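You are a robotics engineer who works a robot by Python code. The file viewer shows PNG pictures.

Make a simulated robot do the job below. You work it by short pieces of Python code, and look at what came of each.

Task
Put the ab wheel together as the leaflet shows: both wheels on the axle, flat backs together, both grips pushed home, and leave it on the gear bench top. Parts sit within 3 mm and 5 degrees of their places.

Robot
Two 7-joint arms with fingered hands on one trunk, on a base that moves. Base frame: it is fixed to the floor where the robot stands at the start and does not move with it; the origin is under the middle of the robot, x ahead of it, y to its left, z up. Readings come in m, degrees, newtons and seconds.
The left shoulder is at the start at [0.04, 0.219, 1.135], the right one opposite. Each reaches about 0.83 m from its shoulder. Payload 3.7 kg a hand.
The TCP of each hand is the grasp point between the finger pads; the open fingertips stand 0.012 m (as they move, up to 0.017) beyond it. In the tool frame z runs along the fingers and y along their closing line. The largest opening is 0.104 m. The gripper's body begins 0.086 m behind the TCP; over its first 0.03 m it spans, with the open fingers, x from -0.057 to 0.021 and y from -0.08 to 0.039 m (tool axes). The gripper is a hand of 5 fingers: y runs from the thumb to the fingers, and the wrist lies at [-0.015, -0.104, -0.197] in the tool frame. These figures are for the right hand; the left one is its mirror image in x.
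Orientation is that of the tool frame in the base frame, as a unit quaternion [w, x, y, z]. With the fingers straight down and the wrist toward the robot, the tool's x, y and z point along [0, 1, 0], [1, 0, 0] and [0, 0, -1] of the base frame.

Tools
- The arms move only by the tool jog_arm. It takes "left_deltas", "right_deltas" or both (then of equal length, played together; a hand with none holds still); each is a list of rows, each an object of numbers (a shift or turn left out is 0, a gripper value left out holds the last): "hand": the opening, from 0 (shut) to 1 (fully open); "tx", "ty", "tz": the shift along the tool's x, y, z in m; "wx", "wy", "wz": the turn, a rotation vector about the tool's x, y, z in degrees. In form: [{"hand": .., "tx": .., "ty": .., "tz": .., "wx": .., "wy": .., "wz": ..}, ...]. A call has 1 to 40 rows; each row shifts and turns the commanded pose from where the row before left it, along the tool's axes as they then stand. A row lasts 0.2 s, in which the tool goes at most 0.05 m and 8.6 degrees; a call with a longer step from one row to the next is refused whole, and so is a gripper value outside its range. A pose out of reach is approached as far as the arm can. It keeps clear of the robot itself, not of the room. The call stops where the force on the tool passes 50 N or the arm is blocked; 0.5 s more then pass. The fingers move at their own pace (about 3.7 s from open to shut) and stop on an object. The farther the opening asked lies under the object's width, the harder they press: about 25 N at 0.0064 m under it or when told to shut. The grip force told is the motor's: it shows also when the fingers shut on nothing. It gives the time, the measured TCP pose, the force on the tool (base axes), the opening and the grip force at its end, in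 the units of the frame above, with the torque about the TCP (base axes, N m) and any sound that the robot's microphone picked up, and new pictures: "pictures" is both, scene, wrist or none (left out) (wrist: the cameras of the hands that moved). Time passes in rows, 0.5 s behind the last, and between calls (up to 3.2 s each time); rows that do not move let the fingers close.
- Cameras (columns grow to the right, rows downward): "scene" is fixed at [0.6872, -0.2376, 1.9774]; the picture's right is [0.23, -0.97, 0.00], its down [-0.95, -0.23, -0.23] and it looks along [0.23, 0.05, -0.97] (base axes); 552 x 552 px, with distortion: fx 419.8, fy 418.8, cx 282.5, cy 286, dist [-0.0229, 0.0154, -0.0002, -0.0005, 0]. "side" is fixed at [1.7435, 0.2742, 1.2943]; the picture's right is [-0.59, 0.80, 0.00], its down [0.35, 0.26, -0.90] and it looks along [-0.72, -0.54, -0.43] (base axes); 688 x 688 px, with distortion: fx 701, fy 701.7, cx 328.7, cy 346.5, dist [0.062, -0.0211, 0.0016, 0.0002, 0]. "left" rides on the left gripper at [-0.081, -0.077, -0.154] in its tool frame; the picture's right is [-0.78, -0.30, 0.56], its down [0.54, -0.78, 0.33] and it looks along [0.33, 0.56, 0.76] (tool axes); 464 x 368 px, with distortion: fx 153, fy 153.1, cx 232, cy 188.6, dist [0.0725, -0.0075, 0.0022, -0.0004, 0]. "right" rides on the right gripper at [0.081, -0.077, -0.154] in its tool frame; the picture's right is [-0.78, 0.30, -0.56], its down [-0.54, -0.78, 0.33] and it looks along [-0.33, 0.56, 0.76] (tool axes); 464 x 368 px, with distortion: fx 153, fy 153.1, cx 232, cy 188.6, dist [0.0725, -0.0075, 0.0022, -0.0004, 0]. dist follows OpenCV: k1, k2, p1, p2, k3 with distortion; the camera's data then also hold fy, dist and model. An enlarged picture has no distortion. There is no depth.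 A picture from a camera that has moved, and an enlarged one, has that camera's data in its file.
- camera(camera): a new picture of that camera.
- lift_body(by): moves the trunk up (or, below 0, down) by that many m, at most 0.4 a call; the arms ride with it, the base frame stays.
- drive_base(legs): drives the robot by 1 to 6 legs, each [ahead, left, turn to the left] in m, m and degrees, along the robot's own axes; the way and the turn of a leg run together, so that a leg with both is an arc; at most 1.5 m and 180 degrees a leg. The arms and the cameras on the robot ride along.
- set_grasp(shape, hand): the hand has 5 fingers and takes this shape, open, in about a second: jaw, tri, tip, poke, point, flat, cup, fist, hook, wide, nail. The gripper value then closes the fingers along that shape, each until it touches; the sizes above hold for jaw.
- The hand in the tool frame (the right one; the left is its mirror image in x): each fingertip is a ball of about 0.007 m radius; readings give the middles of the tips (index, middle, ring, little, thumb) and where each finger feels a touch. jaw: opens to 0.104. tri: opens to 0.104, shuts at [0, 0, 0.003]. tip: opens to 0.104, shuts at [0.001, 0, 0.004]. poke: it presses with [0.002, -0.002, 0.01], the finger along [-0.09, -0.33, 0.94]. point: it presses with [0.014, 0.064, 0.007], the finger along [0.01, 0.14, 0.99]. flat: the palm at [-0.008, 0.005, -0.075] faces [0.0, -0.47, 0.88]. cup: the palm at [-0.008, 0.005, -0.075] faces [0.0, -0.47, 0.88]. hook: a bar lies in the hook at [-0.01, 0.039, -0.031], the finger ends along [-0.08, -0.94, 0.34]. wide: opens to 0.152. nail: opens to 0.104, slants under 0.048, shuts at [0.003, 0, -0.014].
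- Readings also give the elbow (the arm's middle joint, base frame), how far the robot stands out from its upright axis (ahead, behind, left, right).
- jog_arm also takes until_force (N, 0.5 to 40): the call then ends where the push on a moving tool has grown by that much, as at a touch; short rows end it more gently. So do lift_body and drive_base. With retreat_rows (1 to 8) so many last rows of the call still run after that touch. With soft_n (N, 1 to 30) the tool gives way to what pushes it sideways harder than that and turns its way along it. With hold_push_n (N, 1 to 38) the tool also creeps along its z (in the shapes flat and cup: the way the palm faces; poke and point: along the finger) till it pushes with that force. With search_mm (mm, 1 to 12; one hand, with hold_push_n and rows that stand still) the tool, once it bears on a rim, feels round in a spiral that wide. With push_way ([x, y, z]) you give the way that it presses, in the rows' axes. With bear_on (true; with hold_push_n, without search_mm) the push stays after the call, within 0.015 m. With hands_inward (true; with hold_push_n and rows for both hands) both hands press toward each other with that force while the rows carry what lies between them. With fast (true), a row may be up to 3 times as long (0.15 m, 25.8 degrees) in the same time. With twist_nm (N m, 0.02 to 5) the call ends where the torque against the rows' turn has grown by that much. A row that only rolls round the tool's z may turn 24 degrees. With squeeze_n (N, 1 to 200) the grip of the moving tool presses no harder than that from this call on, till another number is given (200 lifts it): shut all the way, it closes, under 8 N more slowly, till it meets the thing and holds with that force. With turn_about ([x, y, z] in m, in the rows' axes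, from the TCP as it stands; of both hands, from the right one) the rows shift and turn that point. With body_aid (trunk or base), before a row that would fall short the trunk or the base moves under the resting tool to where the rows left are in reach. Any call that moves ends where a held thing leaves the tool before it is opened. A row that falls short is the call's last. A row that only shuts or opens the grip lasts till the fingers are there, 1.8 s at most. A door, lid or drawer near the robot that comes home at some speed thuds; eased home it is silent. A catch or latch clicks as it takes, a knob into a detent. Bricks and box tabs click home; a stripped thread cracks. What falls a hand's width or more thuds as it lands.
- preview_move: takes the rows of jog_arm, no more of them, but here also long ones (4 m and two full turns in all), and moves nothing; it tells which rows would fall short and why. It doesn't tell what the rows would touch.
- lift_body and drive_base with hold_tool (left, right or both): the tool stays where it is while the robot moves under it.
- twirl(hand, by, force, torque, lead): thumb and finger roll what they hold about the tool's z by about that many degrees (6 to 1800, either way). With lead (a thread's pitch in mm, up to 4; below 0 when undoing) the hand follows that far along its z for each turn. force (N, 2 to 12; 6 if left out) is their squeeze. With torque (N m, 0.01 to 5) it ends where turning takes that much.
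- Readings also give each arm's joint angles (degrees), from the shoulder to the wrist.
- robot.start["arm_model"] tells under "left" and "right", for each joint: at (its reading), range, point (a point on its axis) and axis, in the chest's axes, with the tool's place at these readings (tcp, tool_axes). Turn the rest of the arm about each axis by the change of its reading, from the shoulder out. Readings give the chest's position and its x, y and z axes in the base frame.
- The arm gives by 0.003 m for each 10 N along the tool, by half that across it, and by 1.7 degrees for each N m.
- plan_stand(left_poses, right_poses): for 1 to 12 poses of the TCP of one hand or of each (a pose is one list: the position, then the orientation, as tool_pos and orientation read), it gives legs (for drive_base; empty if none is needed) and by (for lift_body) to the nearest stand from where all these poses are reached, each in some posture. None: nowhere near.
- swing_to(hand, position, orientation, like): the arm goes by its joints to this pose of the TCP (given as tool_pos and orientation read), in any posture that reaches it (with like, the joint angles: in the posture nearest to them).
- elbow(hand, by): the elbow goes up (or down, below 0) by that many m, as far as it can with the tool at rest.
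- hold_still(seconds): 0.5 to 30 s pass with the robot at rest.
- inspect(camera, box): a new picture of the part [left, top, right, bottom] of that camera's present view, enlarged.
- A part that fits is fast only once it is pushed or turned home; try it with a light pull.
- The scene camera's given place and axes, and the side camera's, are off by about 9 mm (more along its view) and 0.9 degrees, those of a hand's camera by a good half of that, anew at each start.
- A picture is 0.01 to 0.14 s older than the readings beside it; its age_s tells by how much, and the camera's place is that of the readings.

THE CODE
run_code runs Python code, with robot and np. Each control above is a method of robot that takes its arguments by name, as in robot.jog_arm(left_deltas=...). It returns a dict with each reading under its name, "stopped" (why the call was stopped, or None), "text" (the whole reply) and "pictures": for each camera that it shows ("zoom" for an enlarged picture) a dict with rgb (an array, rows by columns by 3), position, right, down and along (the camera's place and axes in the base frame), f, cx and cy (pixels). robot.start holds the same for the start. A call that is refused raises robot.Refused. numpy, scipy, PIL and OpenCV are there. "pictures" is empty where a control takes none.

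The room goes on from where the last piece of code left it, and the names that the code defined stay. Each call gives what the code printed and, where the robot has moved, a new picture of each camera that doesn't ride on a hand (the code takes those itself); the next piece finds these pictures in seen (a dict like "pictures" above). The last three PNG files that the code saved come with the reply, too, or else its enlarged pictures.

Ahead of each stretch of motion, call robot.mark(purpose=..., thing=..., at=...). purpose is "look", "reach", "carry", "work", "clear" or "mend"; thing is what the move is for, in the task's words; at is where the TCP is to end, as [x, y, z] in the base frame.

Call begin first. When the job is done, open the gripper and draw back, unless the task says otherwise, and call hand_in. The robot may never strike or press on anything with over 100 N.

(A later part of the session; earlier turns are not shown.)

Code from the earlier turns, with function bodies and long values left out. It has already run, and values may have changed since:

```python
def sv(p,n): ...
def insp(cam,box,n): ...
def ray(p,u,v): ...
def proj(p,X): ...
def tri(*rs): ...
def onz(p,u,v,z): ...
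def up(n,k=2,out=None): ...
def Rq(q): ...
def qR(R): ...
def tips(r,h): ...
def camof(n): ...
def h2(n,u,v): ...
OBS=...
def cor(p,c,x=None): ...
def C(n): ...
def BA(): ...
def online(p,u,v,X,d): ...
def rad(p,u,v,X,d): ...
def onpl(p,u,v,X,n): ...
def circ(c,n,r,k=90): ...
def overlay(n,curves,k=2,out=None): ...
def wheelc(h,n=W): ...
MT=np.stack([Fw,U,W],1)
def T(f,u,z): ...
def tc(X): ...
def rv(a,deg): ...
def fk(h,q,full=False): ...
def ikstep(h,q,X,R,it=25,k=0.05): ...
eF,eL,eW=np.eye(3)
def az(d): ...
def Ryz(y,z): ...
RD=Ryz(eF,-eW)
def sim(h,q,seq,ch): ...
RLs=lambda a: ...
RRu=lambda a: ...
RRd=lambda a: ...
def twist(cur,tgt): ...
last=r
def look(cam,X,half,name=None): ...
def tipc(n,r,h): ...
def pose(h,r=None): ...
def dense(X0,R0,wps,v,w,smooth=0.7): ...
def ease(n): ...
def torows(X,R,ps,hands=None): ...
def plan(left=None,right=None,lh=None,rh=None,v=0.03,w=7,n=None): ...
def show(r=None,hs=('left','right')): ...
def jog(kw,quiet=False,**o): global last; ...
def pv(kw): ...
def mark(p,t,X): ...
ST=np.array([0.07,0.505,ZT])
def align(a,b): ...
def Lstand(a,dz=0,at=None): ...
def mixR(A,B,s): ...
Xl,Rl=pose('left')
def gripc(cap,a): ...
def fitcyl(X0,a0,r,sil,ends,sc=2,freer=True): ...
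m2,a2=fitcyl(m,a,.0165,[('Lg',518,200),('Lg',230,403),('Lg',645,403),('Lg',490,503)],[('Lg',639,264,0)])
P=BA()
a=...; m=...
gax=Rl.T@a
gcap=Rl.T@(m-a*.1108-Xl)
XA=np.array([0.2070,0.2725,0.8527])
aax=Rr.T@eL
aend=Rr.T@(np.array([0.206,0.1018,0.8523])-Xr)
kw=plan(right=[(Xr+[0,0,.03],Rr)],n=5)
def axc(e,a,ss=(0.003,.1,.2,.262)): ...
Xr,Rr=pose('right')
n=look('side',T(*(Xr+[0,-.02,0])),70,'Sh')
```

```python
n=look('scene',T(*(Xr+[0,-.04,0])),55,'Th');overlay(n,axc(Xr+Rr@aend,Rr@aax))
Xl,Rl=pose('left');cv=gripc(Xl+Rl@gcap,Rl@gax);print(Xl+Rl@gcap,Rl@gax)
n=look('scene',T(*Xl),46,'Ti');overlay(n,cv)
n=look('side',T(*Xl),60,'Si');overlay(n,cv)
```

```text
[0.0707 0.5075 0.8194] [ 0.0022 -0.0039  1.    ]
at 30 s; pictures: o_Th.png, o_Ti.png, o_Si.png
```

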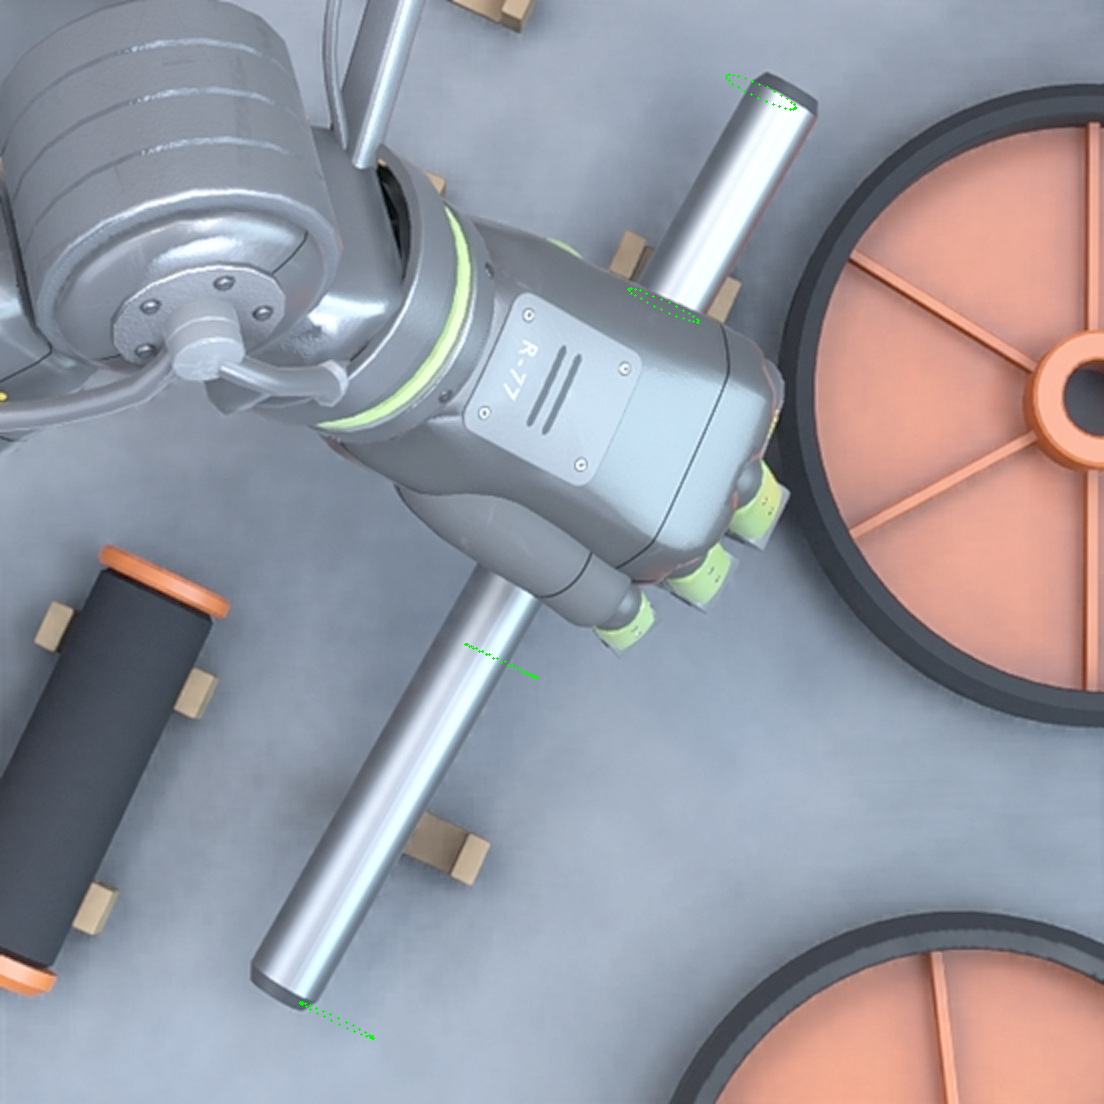

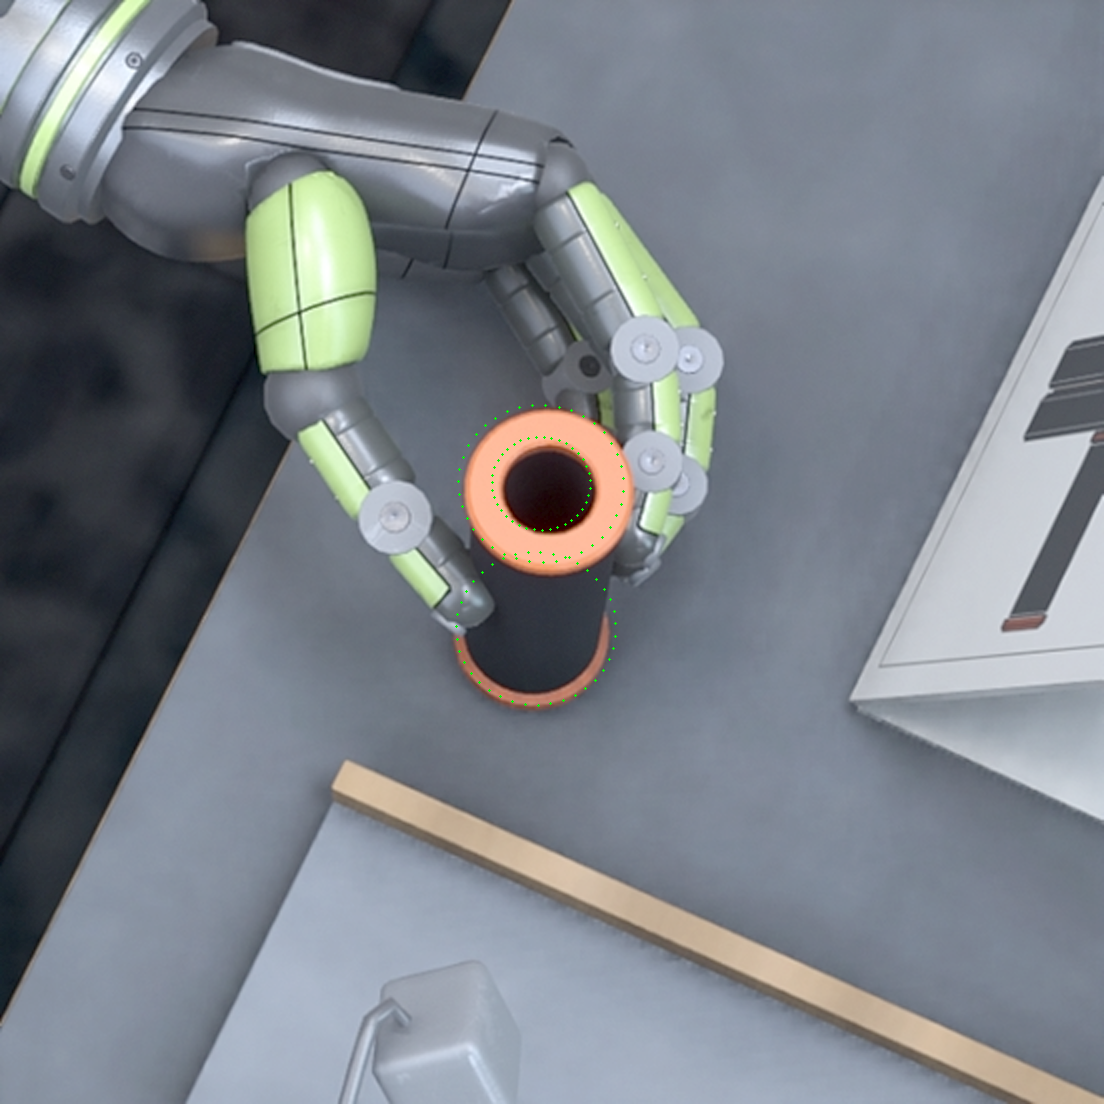

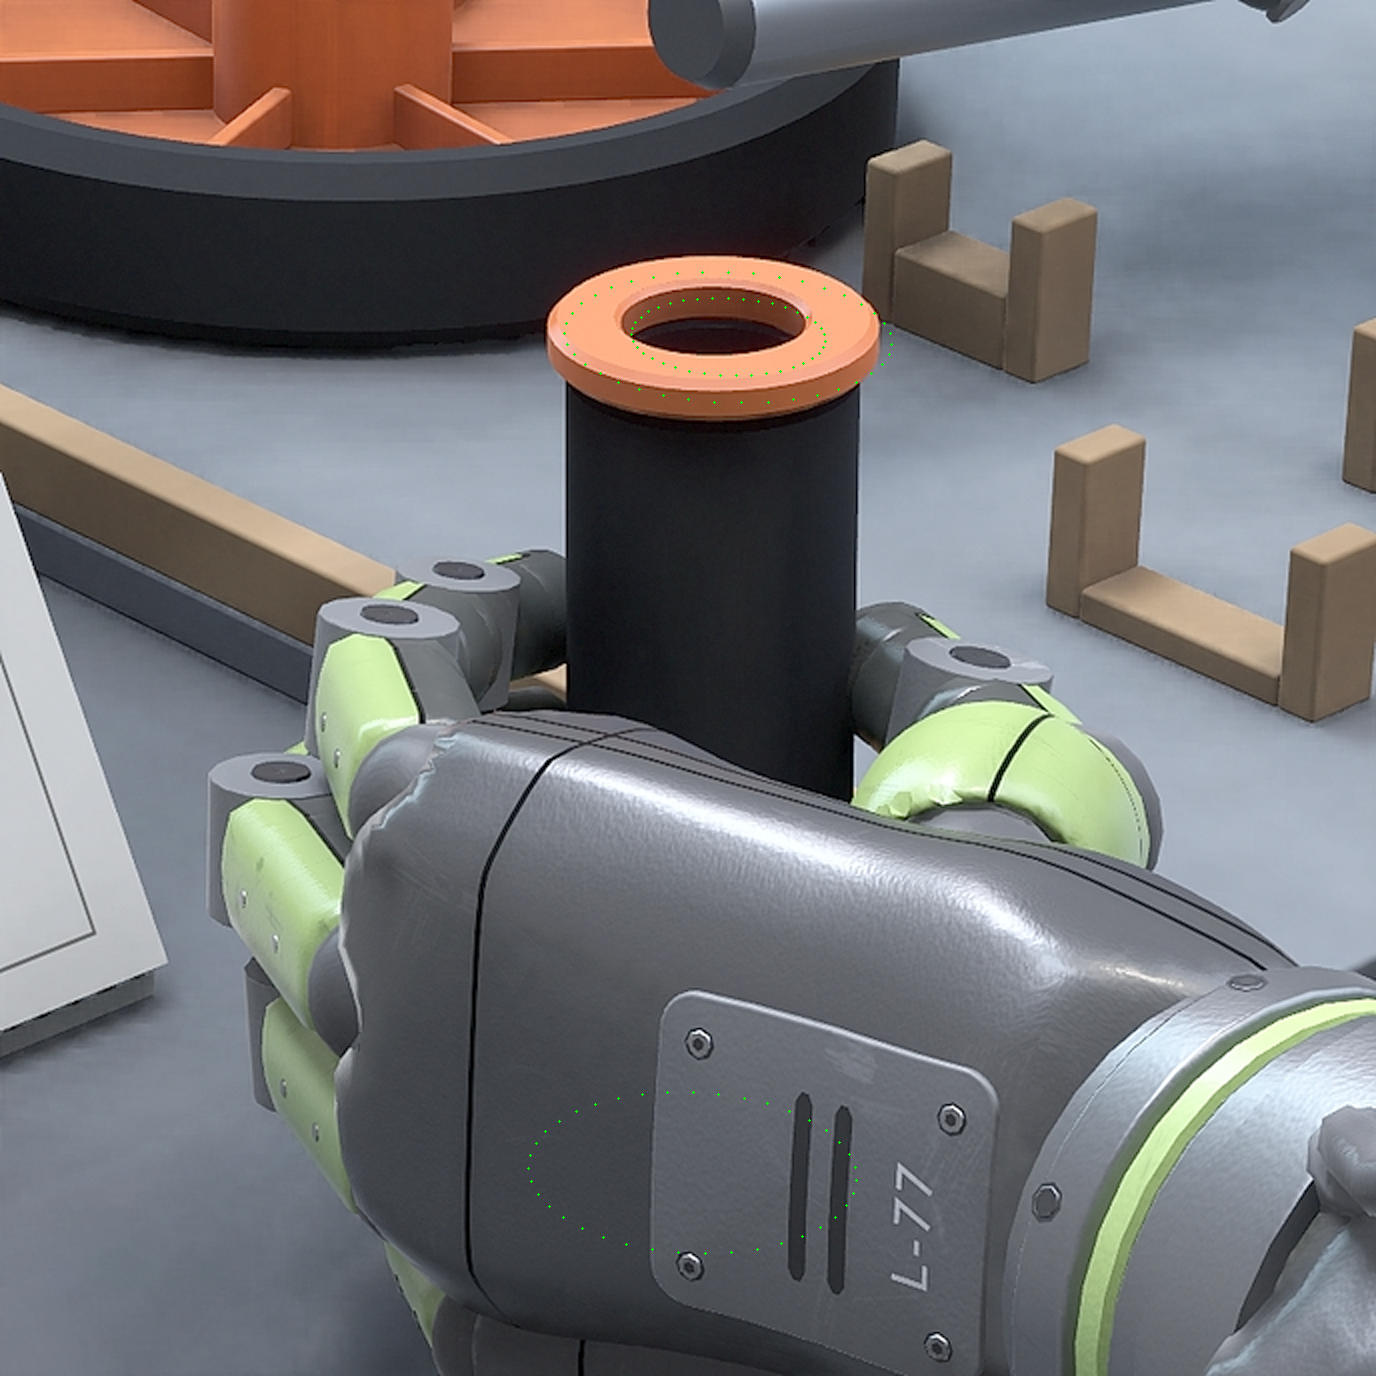

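```python
LA=0.2655
e,a=fitcyl(Xr+Rr@aend,Rr@aax,.0101,[('Sh',400,727),('Sh',400,848),('Sh',1100,607),('Sh',1100,719)],[('Sh',175,821,LA),('Th',283,984,.003),('Th',784,98,LA-.003)])
aend=Rr.T@(e-Xr);aax=Rr.T@a;print(aend,aax)
m,ga=fitcyl(Xl+Rl@(gcap+gax*.1108),Rl@gax,.0165,[('Si',566,400),('Si',567,690),('Si',860,400),('Si',856,600),('Si',854,790)],[('Si',714,319,0),('Ti',549,488,0),('Ti',531,632,-.1055)])
def Raxle(tip,a,azm=72):
    R=RRu(azm);R=align(R@aax,a)@R
    return (np.array(tip)-R@aend,R)
Xt,Rt=Raxle(m+ga*.02,ga)
kw=plan(right=[(Xr+[-.01,.015,.08],mixR(Rr,Rt,.2)),([.15,.36,1.08],mixR(Rr,Rt,.7)),(Xt+[.015,-.035,.012],mixR(Rr,Rt,.97)),(Xt,Rt)],v=0.02,w=6)
if pv(kw):
    mark('carry','axle',Xt);jog(kw)
Xr,Rr=pose('right');cv=axc(Xr+Rr@aend,Rr@aax)+gripc(m-ga*.1108,ga)
n=look('scene',T(*(m+[0,0,.13])),50,'Tj');overlay(n,cv)
n=look('side',T(*(m+[0,0,.05])),62,'Sj');overlay(n,cv)
n=look('side',T(*(m+[0,0,.23])),62,'Sk');overlay(n,cv)
```

```text
fit [0.1898 0.1042 0.8656] [0.0901 0.9921 0.0869] r 0.0097 res [-0.3  0.3  0.1 -0.  -0.2 -0.5  0.5 -0.2  0.   0.  -0.1  0.3  0.1]
[-0.1696 -0.0169  0.0192] [ 0.9922  0.0916 -0.085 ]
fit [0.0734 0.5066 0.9312] [0.0286 0.0122 0.9995] r 0.0164 res [ 0.1  0.  -0.1 -0.1  0.  -0.  -0.1  0.1 -0.2  0.2  0.1 -0.   0.   0. ]
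23 rows: every row is in reach
t 35.7 stopped: None
 * left_touch [[-0.0057, 0.0155, 0.0022], [0.0108, 0.0143, 0.0039], [0.0273, 0.0144, 0.0008], None, [-0.0002, -0.0168, 0.002]]
 * right_touch [[0.007, 0.009, 0.0032], [-0.0095, 0.0094, 0.0028], [-0.0274, 0.0073, 0.0017], None, [-0.0001, -0.0109, 0.0032]]
 * right joints allow a turn about the tool's z of [70.0, -340.0]
right X [0.0786 0.5044 1.1206] x [-0.031  0.126  0.992] y [ 0.951 -0.301  0.068] z [ 0.307  0.945 -0.111]
   F [ 0.8  1.2 -1.3] T [-0.    0.01  0.  ] w 0.012 g 25.3 q [49.0, 5.3, -53.4, 117.6, -1.6, -63.8, 123.8] elb [-0.112  0.122  0.935]
   tips [[0.0067, 0.0141, 0.0037], [-0.0102, 0.0127, 0.004], [-0.0277, 0.0112, 0.0003], [-0.0433, 0.0104, -0.0122], [-0.0003, -0.0144, 0.0029]]
chest [-0.4     0.354   1.1356]
at 36 s; pictures: scene, side, o_Tj.png, o_Sj.png, o_Sk.png
```

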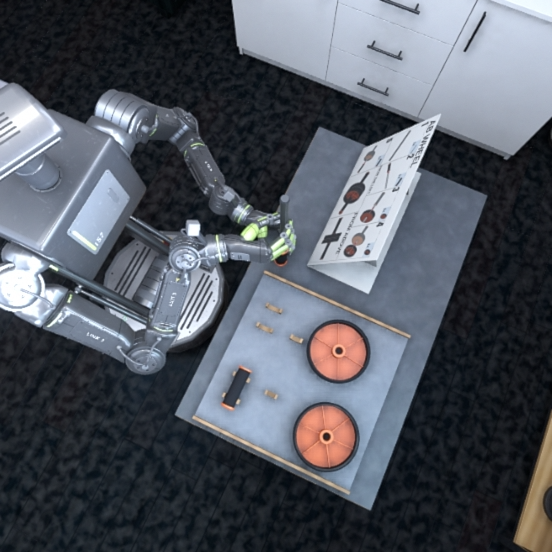

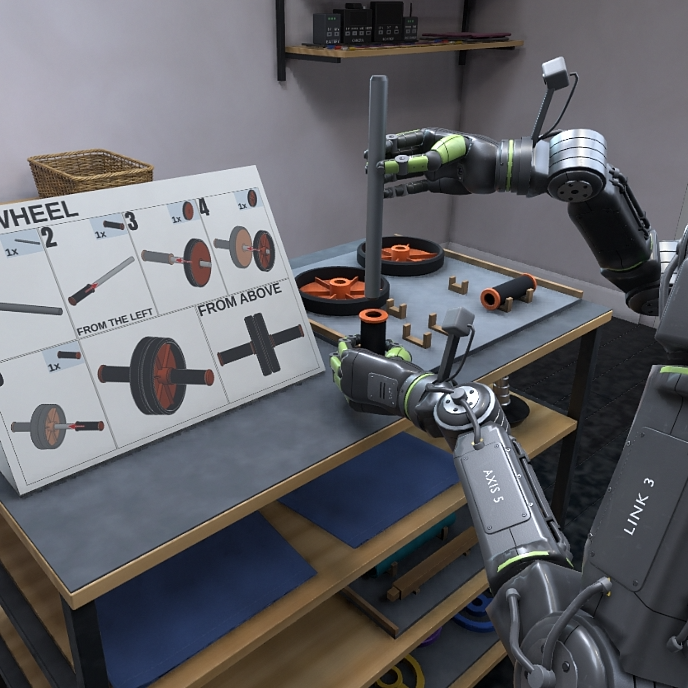

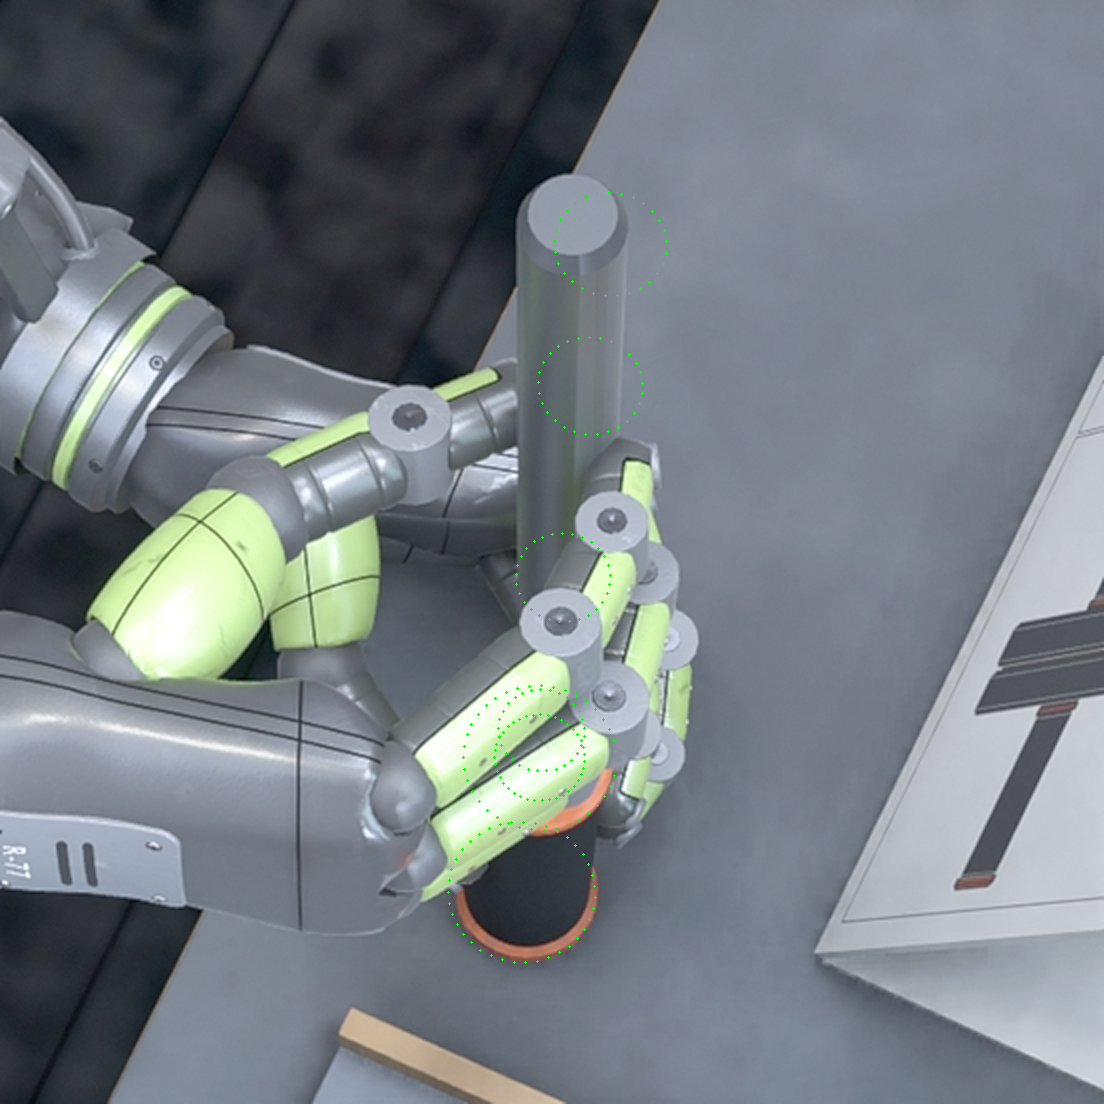

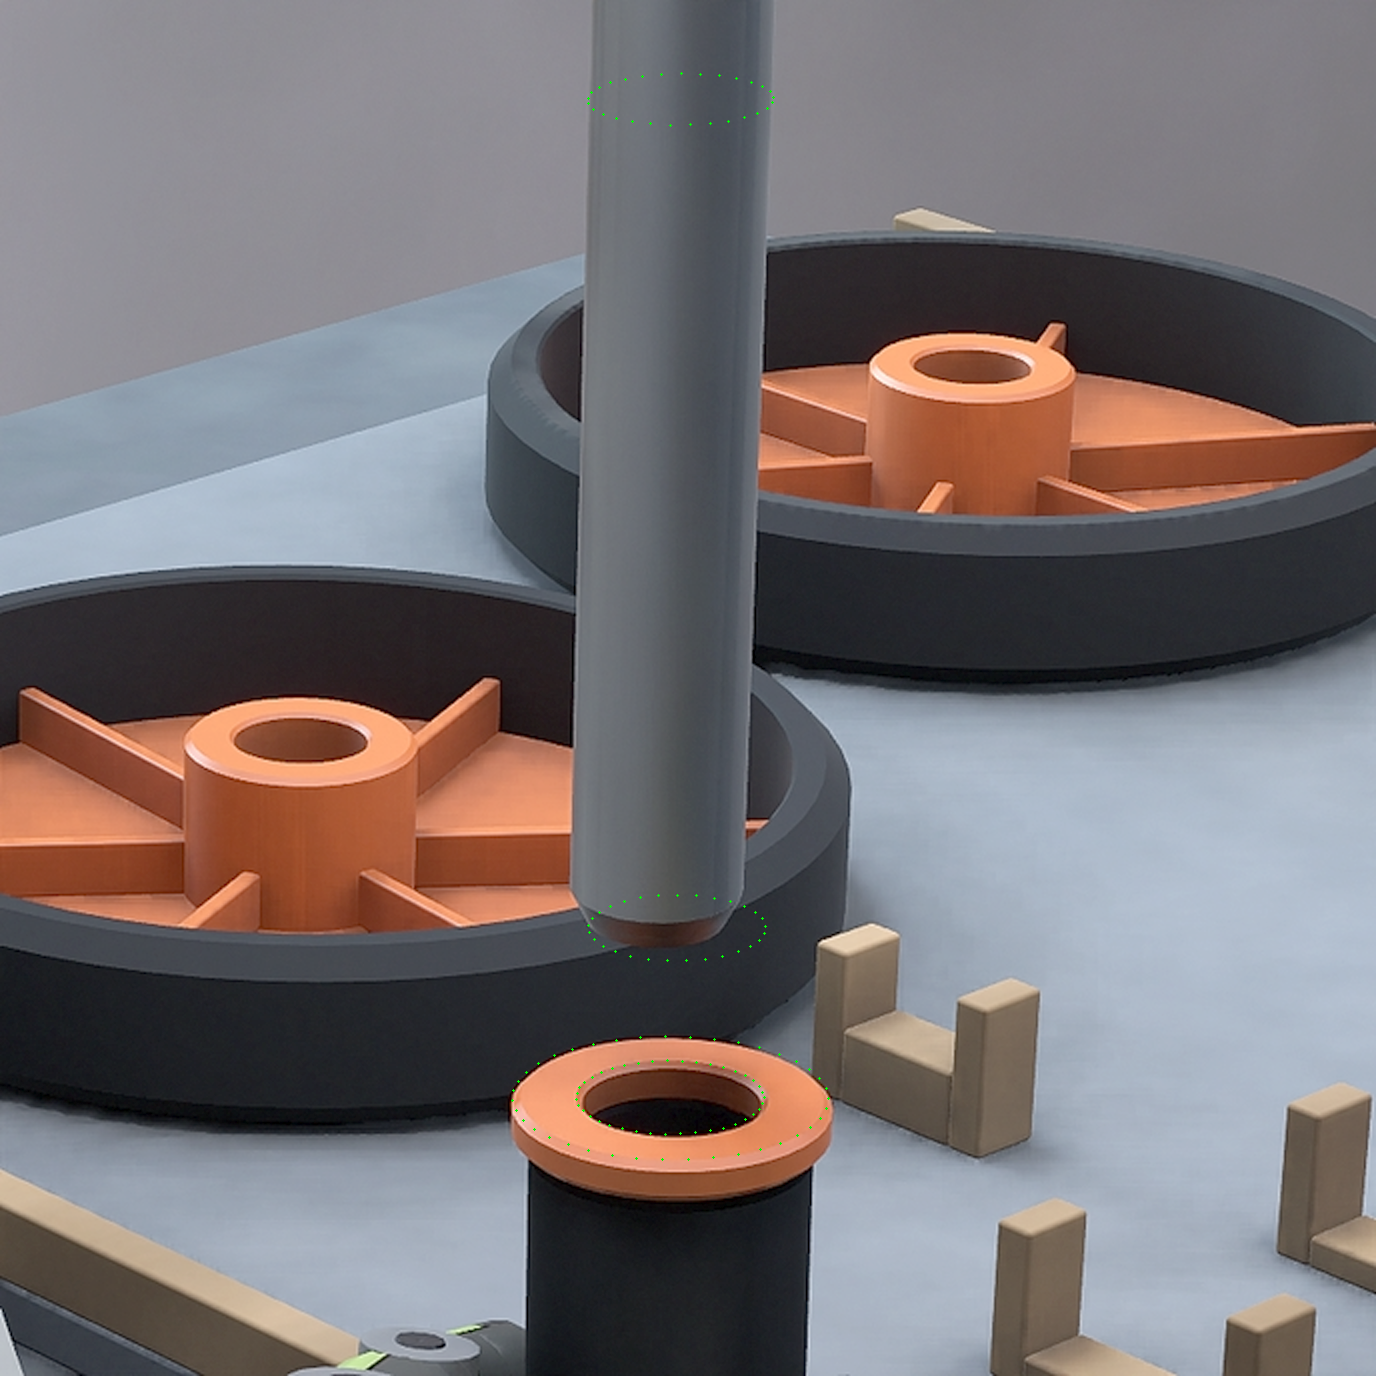

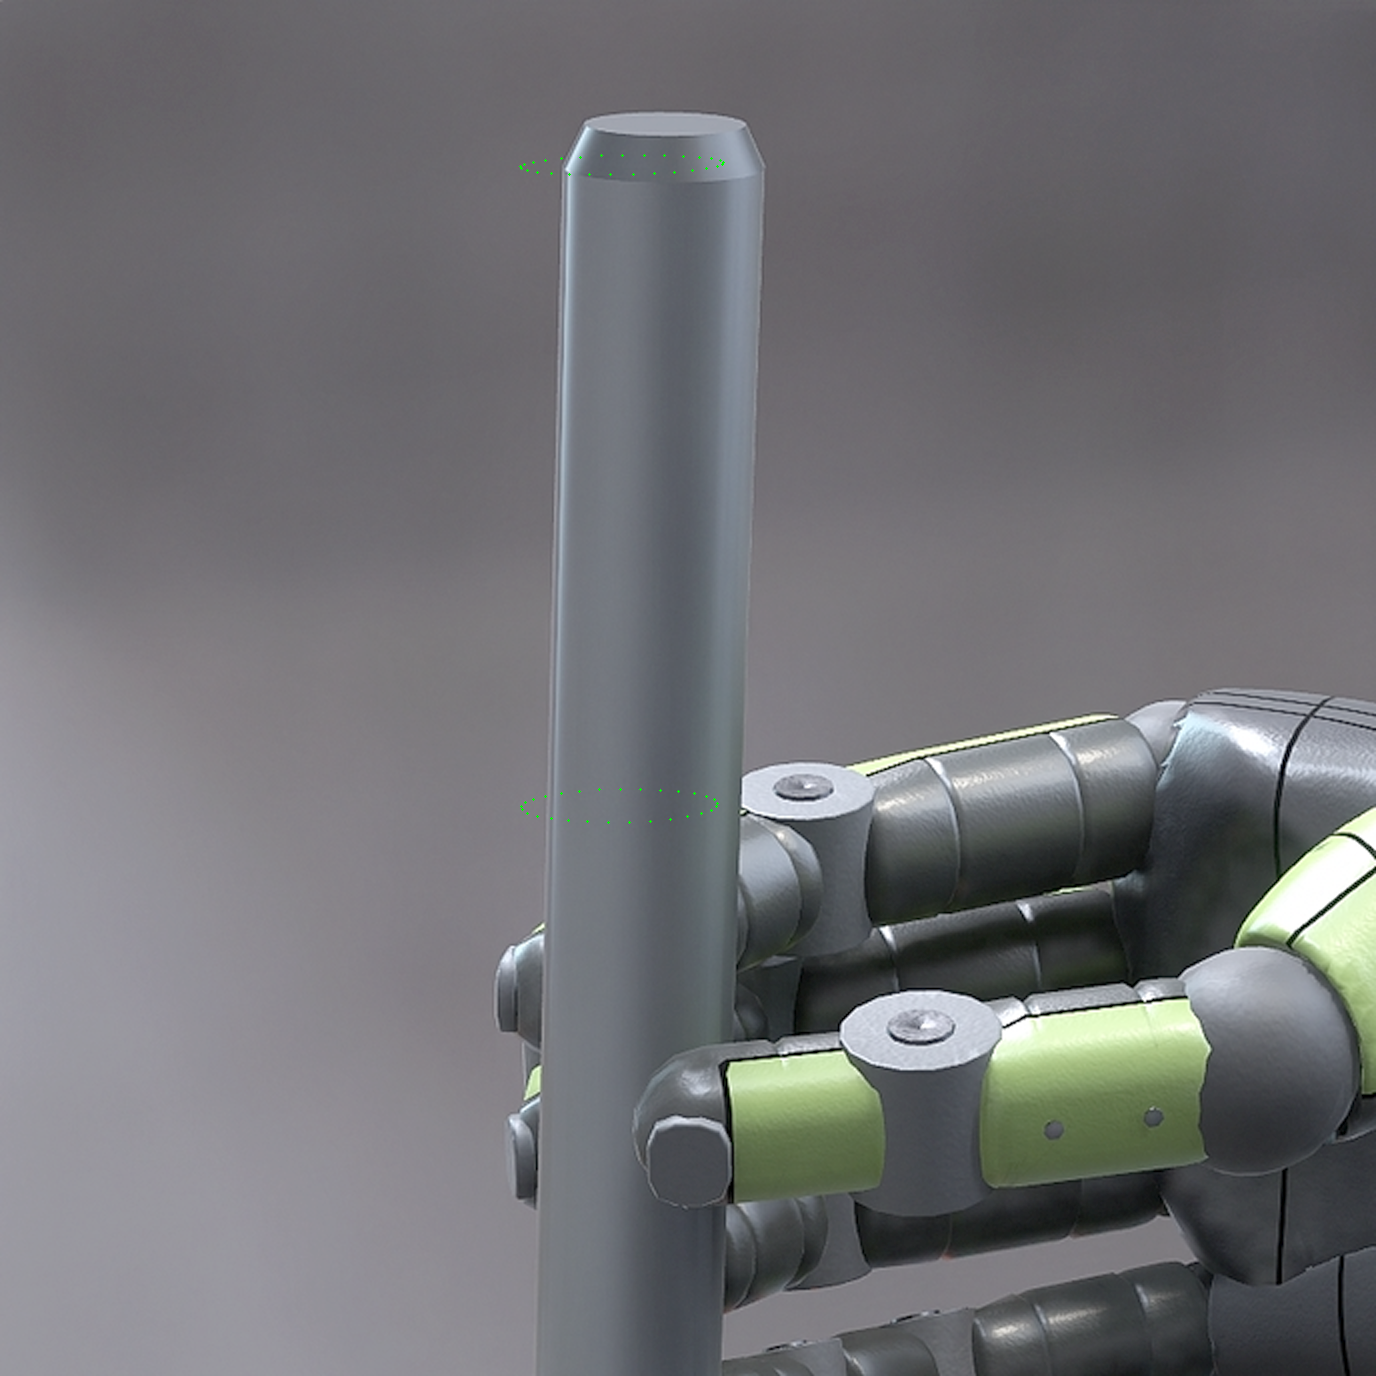

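```python
e,a=fitcyl(Xr+Rr@aend,Rr@aax,.0098,[('Sj',593,10),('Sj',773,10)],[('Sk',666,124,LA),('Tj',572,214,LA),('Sj',657.5,892,.0042)])
cv=axc(e,a,(.0042,.05))+gripc(m-ga*.1108,ga)
n=look('left',T(*(m+[0,0,.025])),45,'Lj');overlay(n,cv)
n=look('right',T(*(m+[0,0,.025])),40,'Rj');overlay(n,cv)
for n in ['Lj','Rj']: print((proj(C(n),[T(*m),T(*(e+a*.0042))])+.5)*2-.5)
```

```text
fit [0.0795 0.5039 0.9499] [-0.0202  0.0292  0.9994] r 0.0097 res [ 0.2 -0.2 -0.  -0.1  0.5 -0.4  0.4  0.3 -0.1  0.1 -0.2]
[[253.8603 519.4423]
 [466.0566 382.0146]]
[[554.9021 456.5569]
 [480.1236 341.2633]]
at 36 s; pictures: o_Lj.png, o_Rj.png
```

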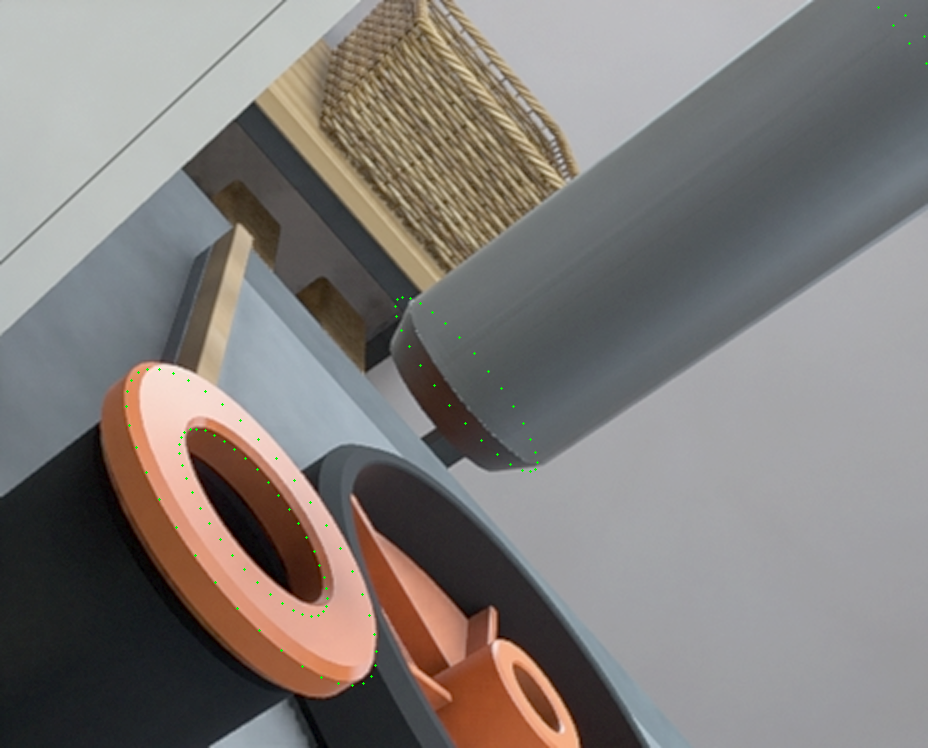

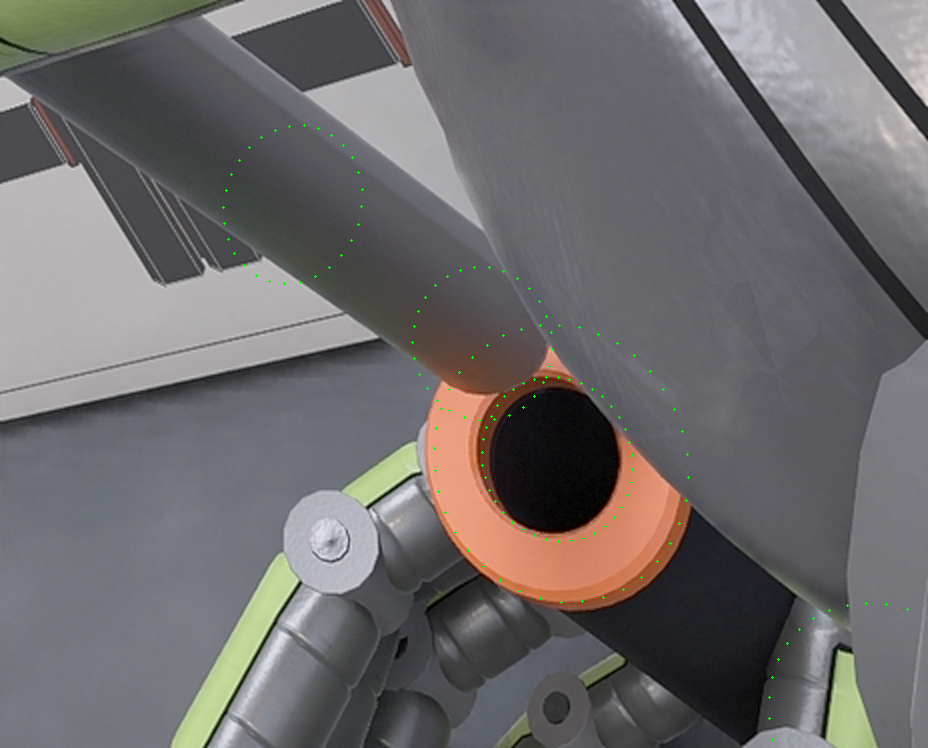

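```python
e,a=fitcyl(e,a,.0098,[('Sj',593,10),('Sj',773,10)]+[('Rj',u+7,v+3.5) for u,v in [(400,343),(200,212),(450,204),(260,60)]],[('Sk',666,124,LA),('Tj',572,214,LA),('Sj',657.5,892,.0042),('Lj',472,390.4,.0042)])
aend=Rr.T@(e-Xr);aax=Rr.T@a;print(aend,aax)
gd=ga+eW;gd/=np.linalg.norm(gd)
Rt=align(a,gd)@Rr;Xt=m+gd*.005-Rt@aend
jog(plan(right=[(Xt,Rt)],n=6))
Xr,Rr=pose('right');e=Xr+Rr@aend;a=Rr@aax;print(e-m,a)
cv=axc(e,a,(.0042,.05))+gripc(m-ga*.1108,ga)
n=look('side',T(*(m+[0,0,.03])),60,'Sl');overlay(n,cv)
n=look('left',T(*(m+[0,0,.015])),45,'Ll');overlay(n,cv)
n=look('right',T(*(m+[0,0,.025])),40,'Rl');overlay(n,cv)
for n in ['Sl','Ll','Rl']: print((proj(C(n),[T(*m),T(*(e+a*.0042))])+.5)*2-.5)
```

```text
fit [0.0819 0.5017 0.9494] [-0.0294  0.0379  0.9989] r 0.0098 res [ 0.1 -0.1 -0.4  0.2  0.   0.2 -0.5 -0.6  0.5 -0.2  0.4  0.2  0.4  0.6 -0.4  0.1  0.1  0.3]
[-0.1702 -0.0077  0.0175] [ 0.9961  0.0286 -0.0838]
t 37.1 stopped: None
 * left_touch [[-0.006, 0.0151, 0.0022], [0.011, 0.0149, 0.0045], [0.0275, 0.0138, 0.0012], None, [-0.0017, -0.0173, 0.0014]]
 * right_touch [[0.0067, 0.0094, 0.0034], [-0.0097, 0.0082, 0.0028], [-0.0271, 0.0076, 0.0012], None, [-0.0001, -0.011, 0.0032]]
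 * right joints allow a turn about the tool's z of [70.0, -340.0]
right X [0.0788 0.5029 1.1081] x [0.011 0.09  0.996] y [ 0.953 -0.302  0.017] z [ 0.303  0.949 -0.089]
   F [ 0.1  0.3 -1.2] T [ 0.05 -0.    0.  ] w 0.0121 g 24.7 q [46.3, 5.4, -52.9, 117.5, -1.9, -62.6, 125.2] elb [-0.125  0.12   0.926]
   tips [[0.0067, 0.0141, 0.0037], [-0.0102, 0.0127, 0.004], [-0.0274, 0.0106, 0.0002], [-0.0433, 0.0104, -0.0122], [-0.0003, -0.0144, 0.0029]]
chest [-0.4     0.354   1.1356]
[ 0.0015 -0.0002  0.0057] [0.0125 0.0014 0.9999]
[[680.516  938.3686]
 [675.1636 852.3719]]
[[346.4644 459.1814]
 [430.0554 398.2311]]
[[565.3234 446.7053]
 [526.3736 409.3811]]
at 37 s; pictures: scene, side, o_Sl.png, o_Ll.png, o_Rl.png
```

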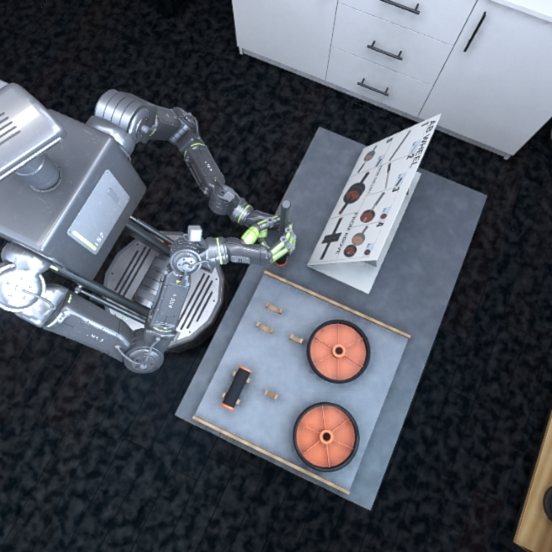

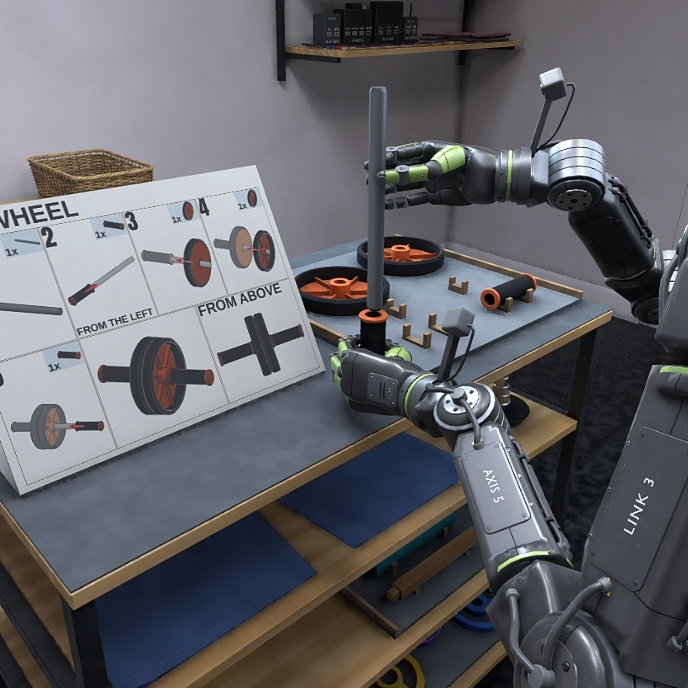

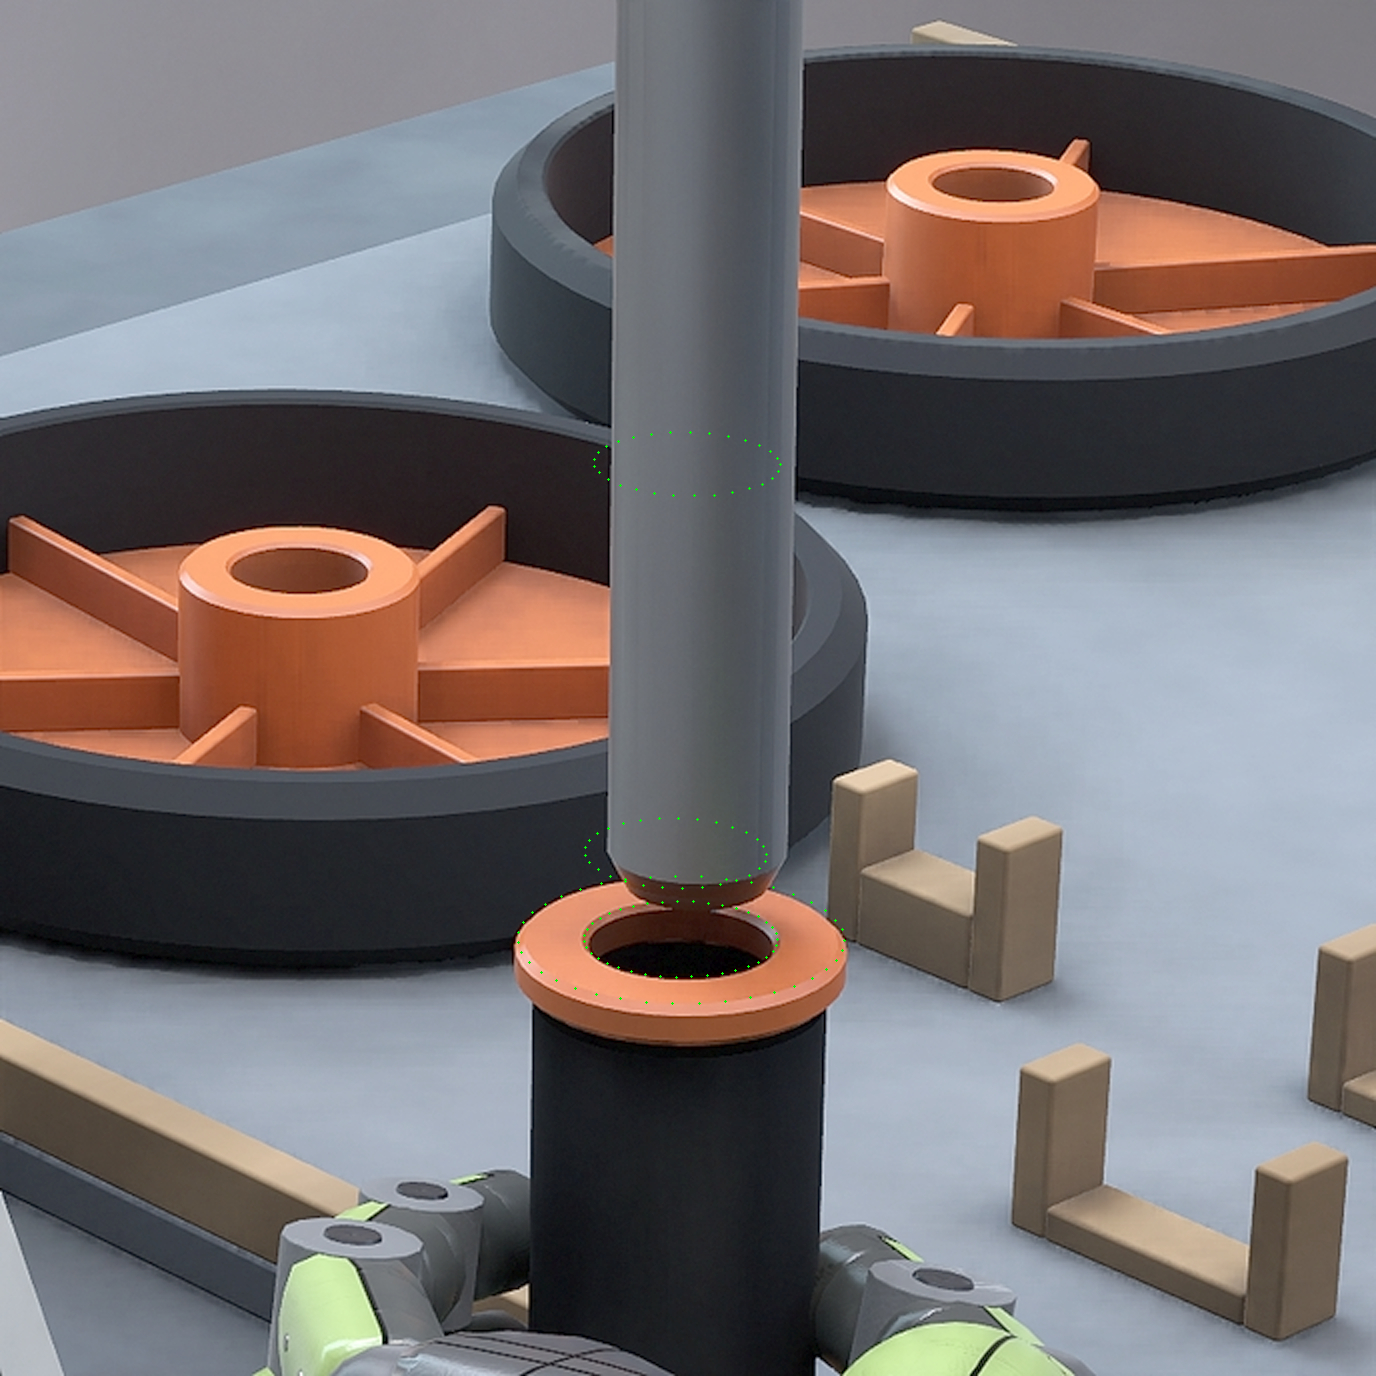

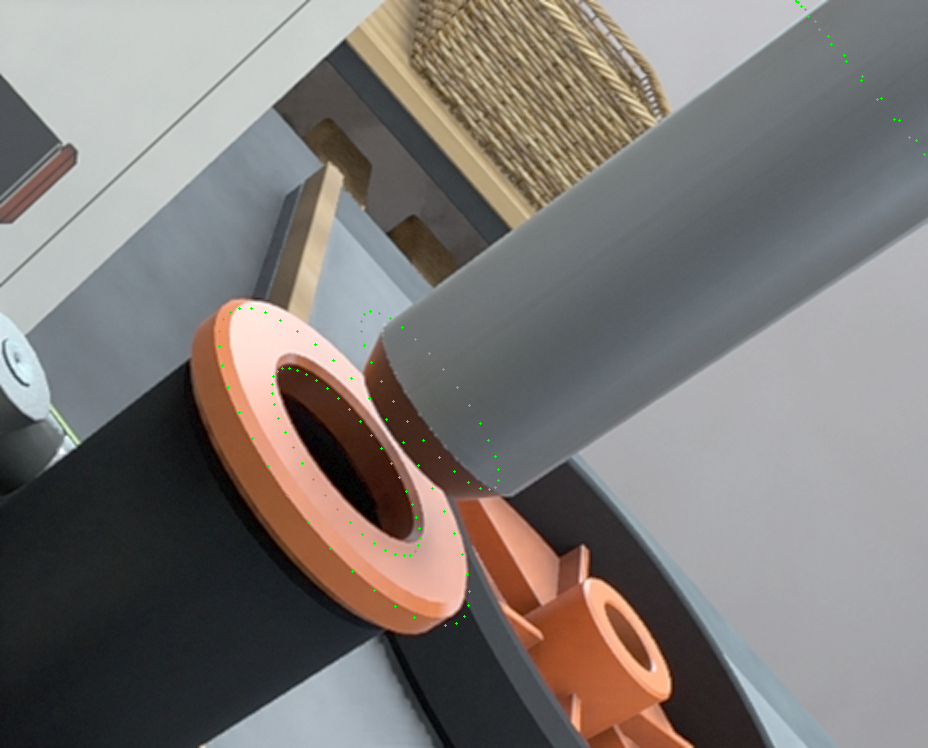

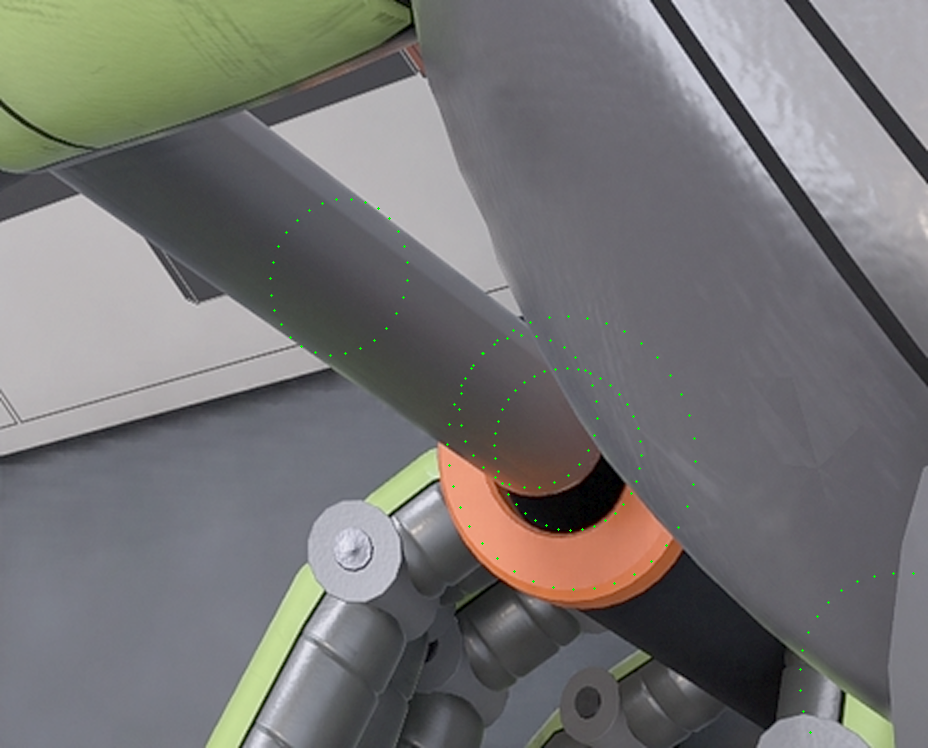

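```python
e,a=fitcyl(e,a,.0098,[('Sl',616,10),('Sl',804,10)]+[('Rl',u+5,v-2) for u,v in [(400,415),(200,275),(450,267),(280,138)]],[('Sl',697,851,.0042),('Ll',447-4,411+11,.0042)])
d=m-e;d-=gd*(d@gd);print(d)
Xr,Rr=pose('right')
mark('work','axle into first grip',Xr+d-gd*.109)
ps=[(Xr+d*.6-gd*.001,Rr),(Xr+d-gd*.002,Rr)]+[(Xr+d-gd*s,Rr) for s in np.r_[.004,.006,.009,.012,.016,.02,.025,.03,.035,.04]]
jog({'right_deltas':torows(Xr,Rr,ps)},until_force=7)
show(hs=['left'])
n=look('side',T(*(m+[0,0,.03])),60,'Sm');overlay(n,[],k=1)
```

```text
fit [0.073  0.5046 0.937 ] [0.0278 0.0079 0.9996] r 0.0099 res [ 0.1  0.1  0.1 -0.1 -0.1 -0.  -0.  -0.1  0.1 -0.   0.1 -0.1]
[ 0.0005  0.0021 -0.    ]
t 39.1 stopped: stopped in row 8 (right hand): the force on the tool changed by as much as was asked; the commanded pose now lies on the row's line, as far along as the tool got
 * left_touch [[-0.0062, 0.0151, 0.002], [0.0114, 0.0147, 0.0038], [0.0266, 0.0141, 0.0005], None, [-0.0004, -0.0172, 0.002]]
 * right_touch [[0.006, 0.0099, 0.0035], [-0.0104, 0.0099, 0.0024], [-0.0264, 0.0063, 0.0018], None, [0.0015, -0.0101, 0.0028]]
 * right joints allow a turn about the tool's z of [70.0, -340.0]
 * stopped in row 8 (right hand) the force on the tool changed by as much as was asked; the commanded pose now lies on the row's line, as far along as the tool got
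right X [0.0785 0.5047 1.101 ] x [0.009 0.091 0.996] y [ 0.954 -0.301  0.019] z [ 0.301  0.949 -0.09 ]
   F [ 0.3  0.5 -0.1] T [-0.02 -0.02 -0.02] w 0.0121 g 25.4 q [45.1, 5.2, -53.2, 117.1, -3.1, -61.5, 125.2] elb [-0.125  0.123  0.921]
   tips [[0.0064, 0.0138, 0.0036], [-0.0096, 0.013, 0.0028], [-0.0273, 0.0111, -0.001], [-0.0433, 0.0104, -0.0122], [0.0017, -0.0147, 0.0026]]
chest [-0.4002  0.3539  1.1356]
t 39.1 stopped: stopped in row 8 (right hand): the force on the tool changed by as much as was asked; the commanded pose now lies on the row's line, as far along as the tool got
 * left_touch [[-0.0062, 0.0151, 0.002], [0.0114, 0.0147, 0.0038], [0.0266, 0.0141, 0.0005], None, [-0.0004, -0.0172, 0.002]]
 * right_touch [[0.006, 0.0099, 0.0035], [-0.0104, 0.0099, 0.0024], [-0.0264, 0.0063, 0.0018], None, [0.0015, -0.0101, 0.0028]]
 * right joints allow a turn about the tool's z of [70.0, -340.0]
 * stopped in row 8 (right hand) the force on the tool changed by as much as was asked; the commanded pose now lies on the row's line, as far along as the tool got
left X [0.0739 0.5082 0.8856] x [-0.096  0.106 -0.99 ] y [0.715 0.7   0.006] z [ 0.693 -0.707 -0.143]
   F [-1.1  0.3  1.9] T [ 0.04 -0.01  0.01] w 0.0223 g 25.0 q [-7.5, 34.0, -24.3, 123.6, -35.1, -32.9, 146.2] elb [-0.376  0.74   0.868]
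   tips [[-0.0064, 0.0194, 0.0042], [0.0115, 0.0189, 0.0041], [0.0277, 0.0187, -0.0005], [0.0431, 0.0162, -0.012], [-0.0014, -0.0224, 0.0031]]
chest [-0.4002  0.3539  1.1356]
at 39 s; pictures: scene, side, o_Sm.png
```

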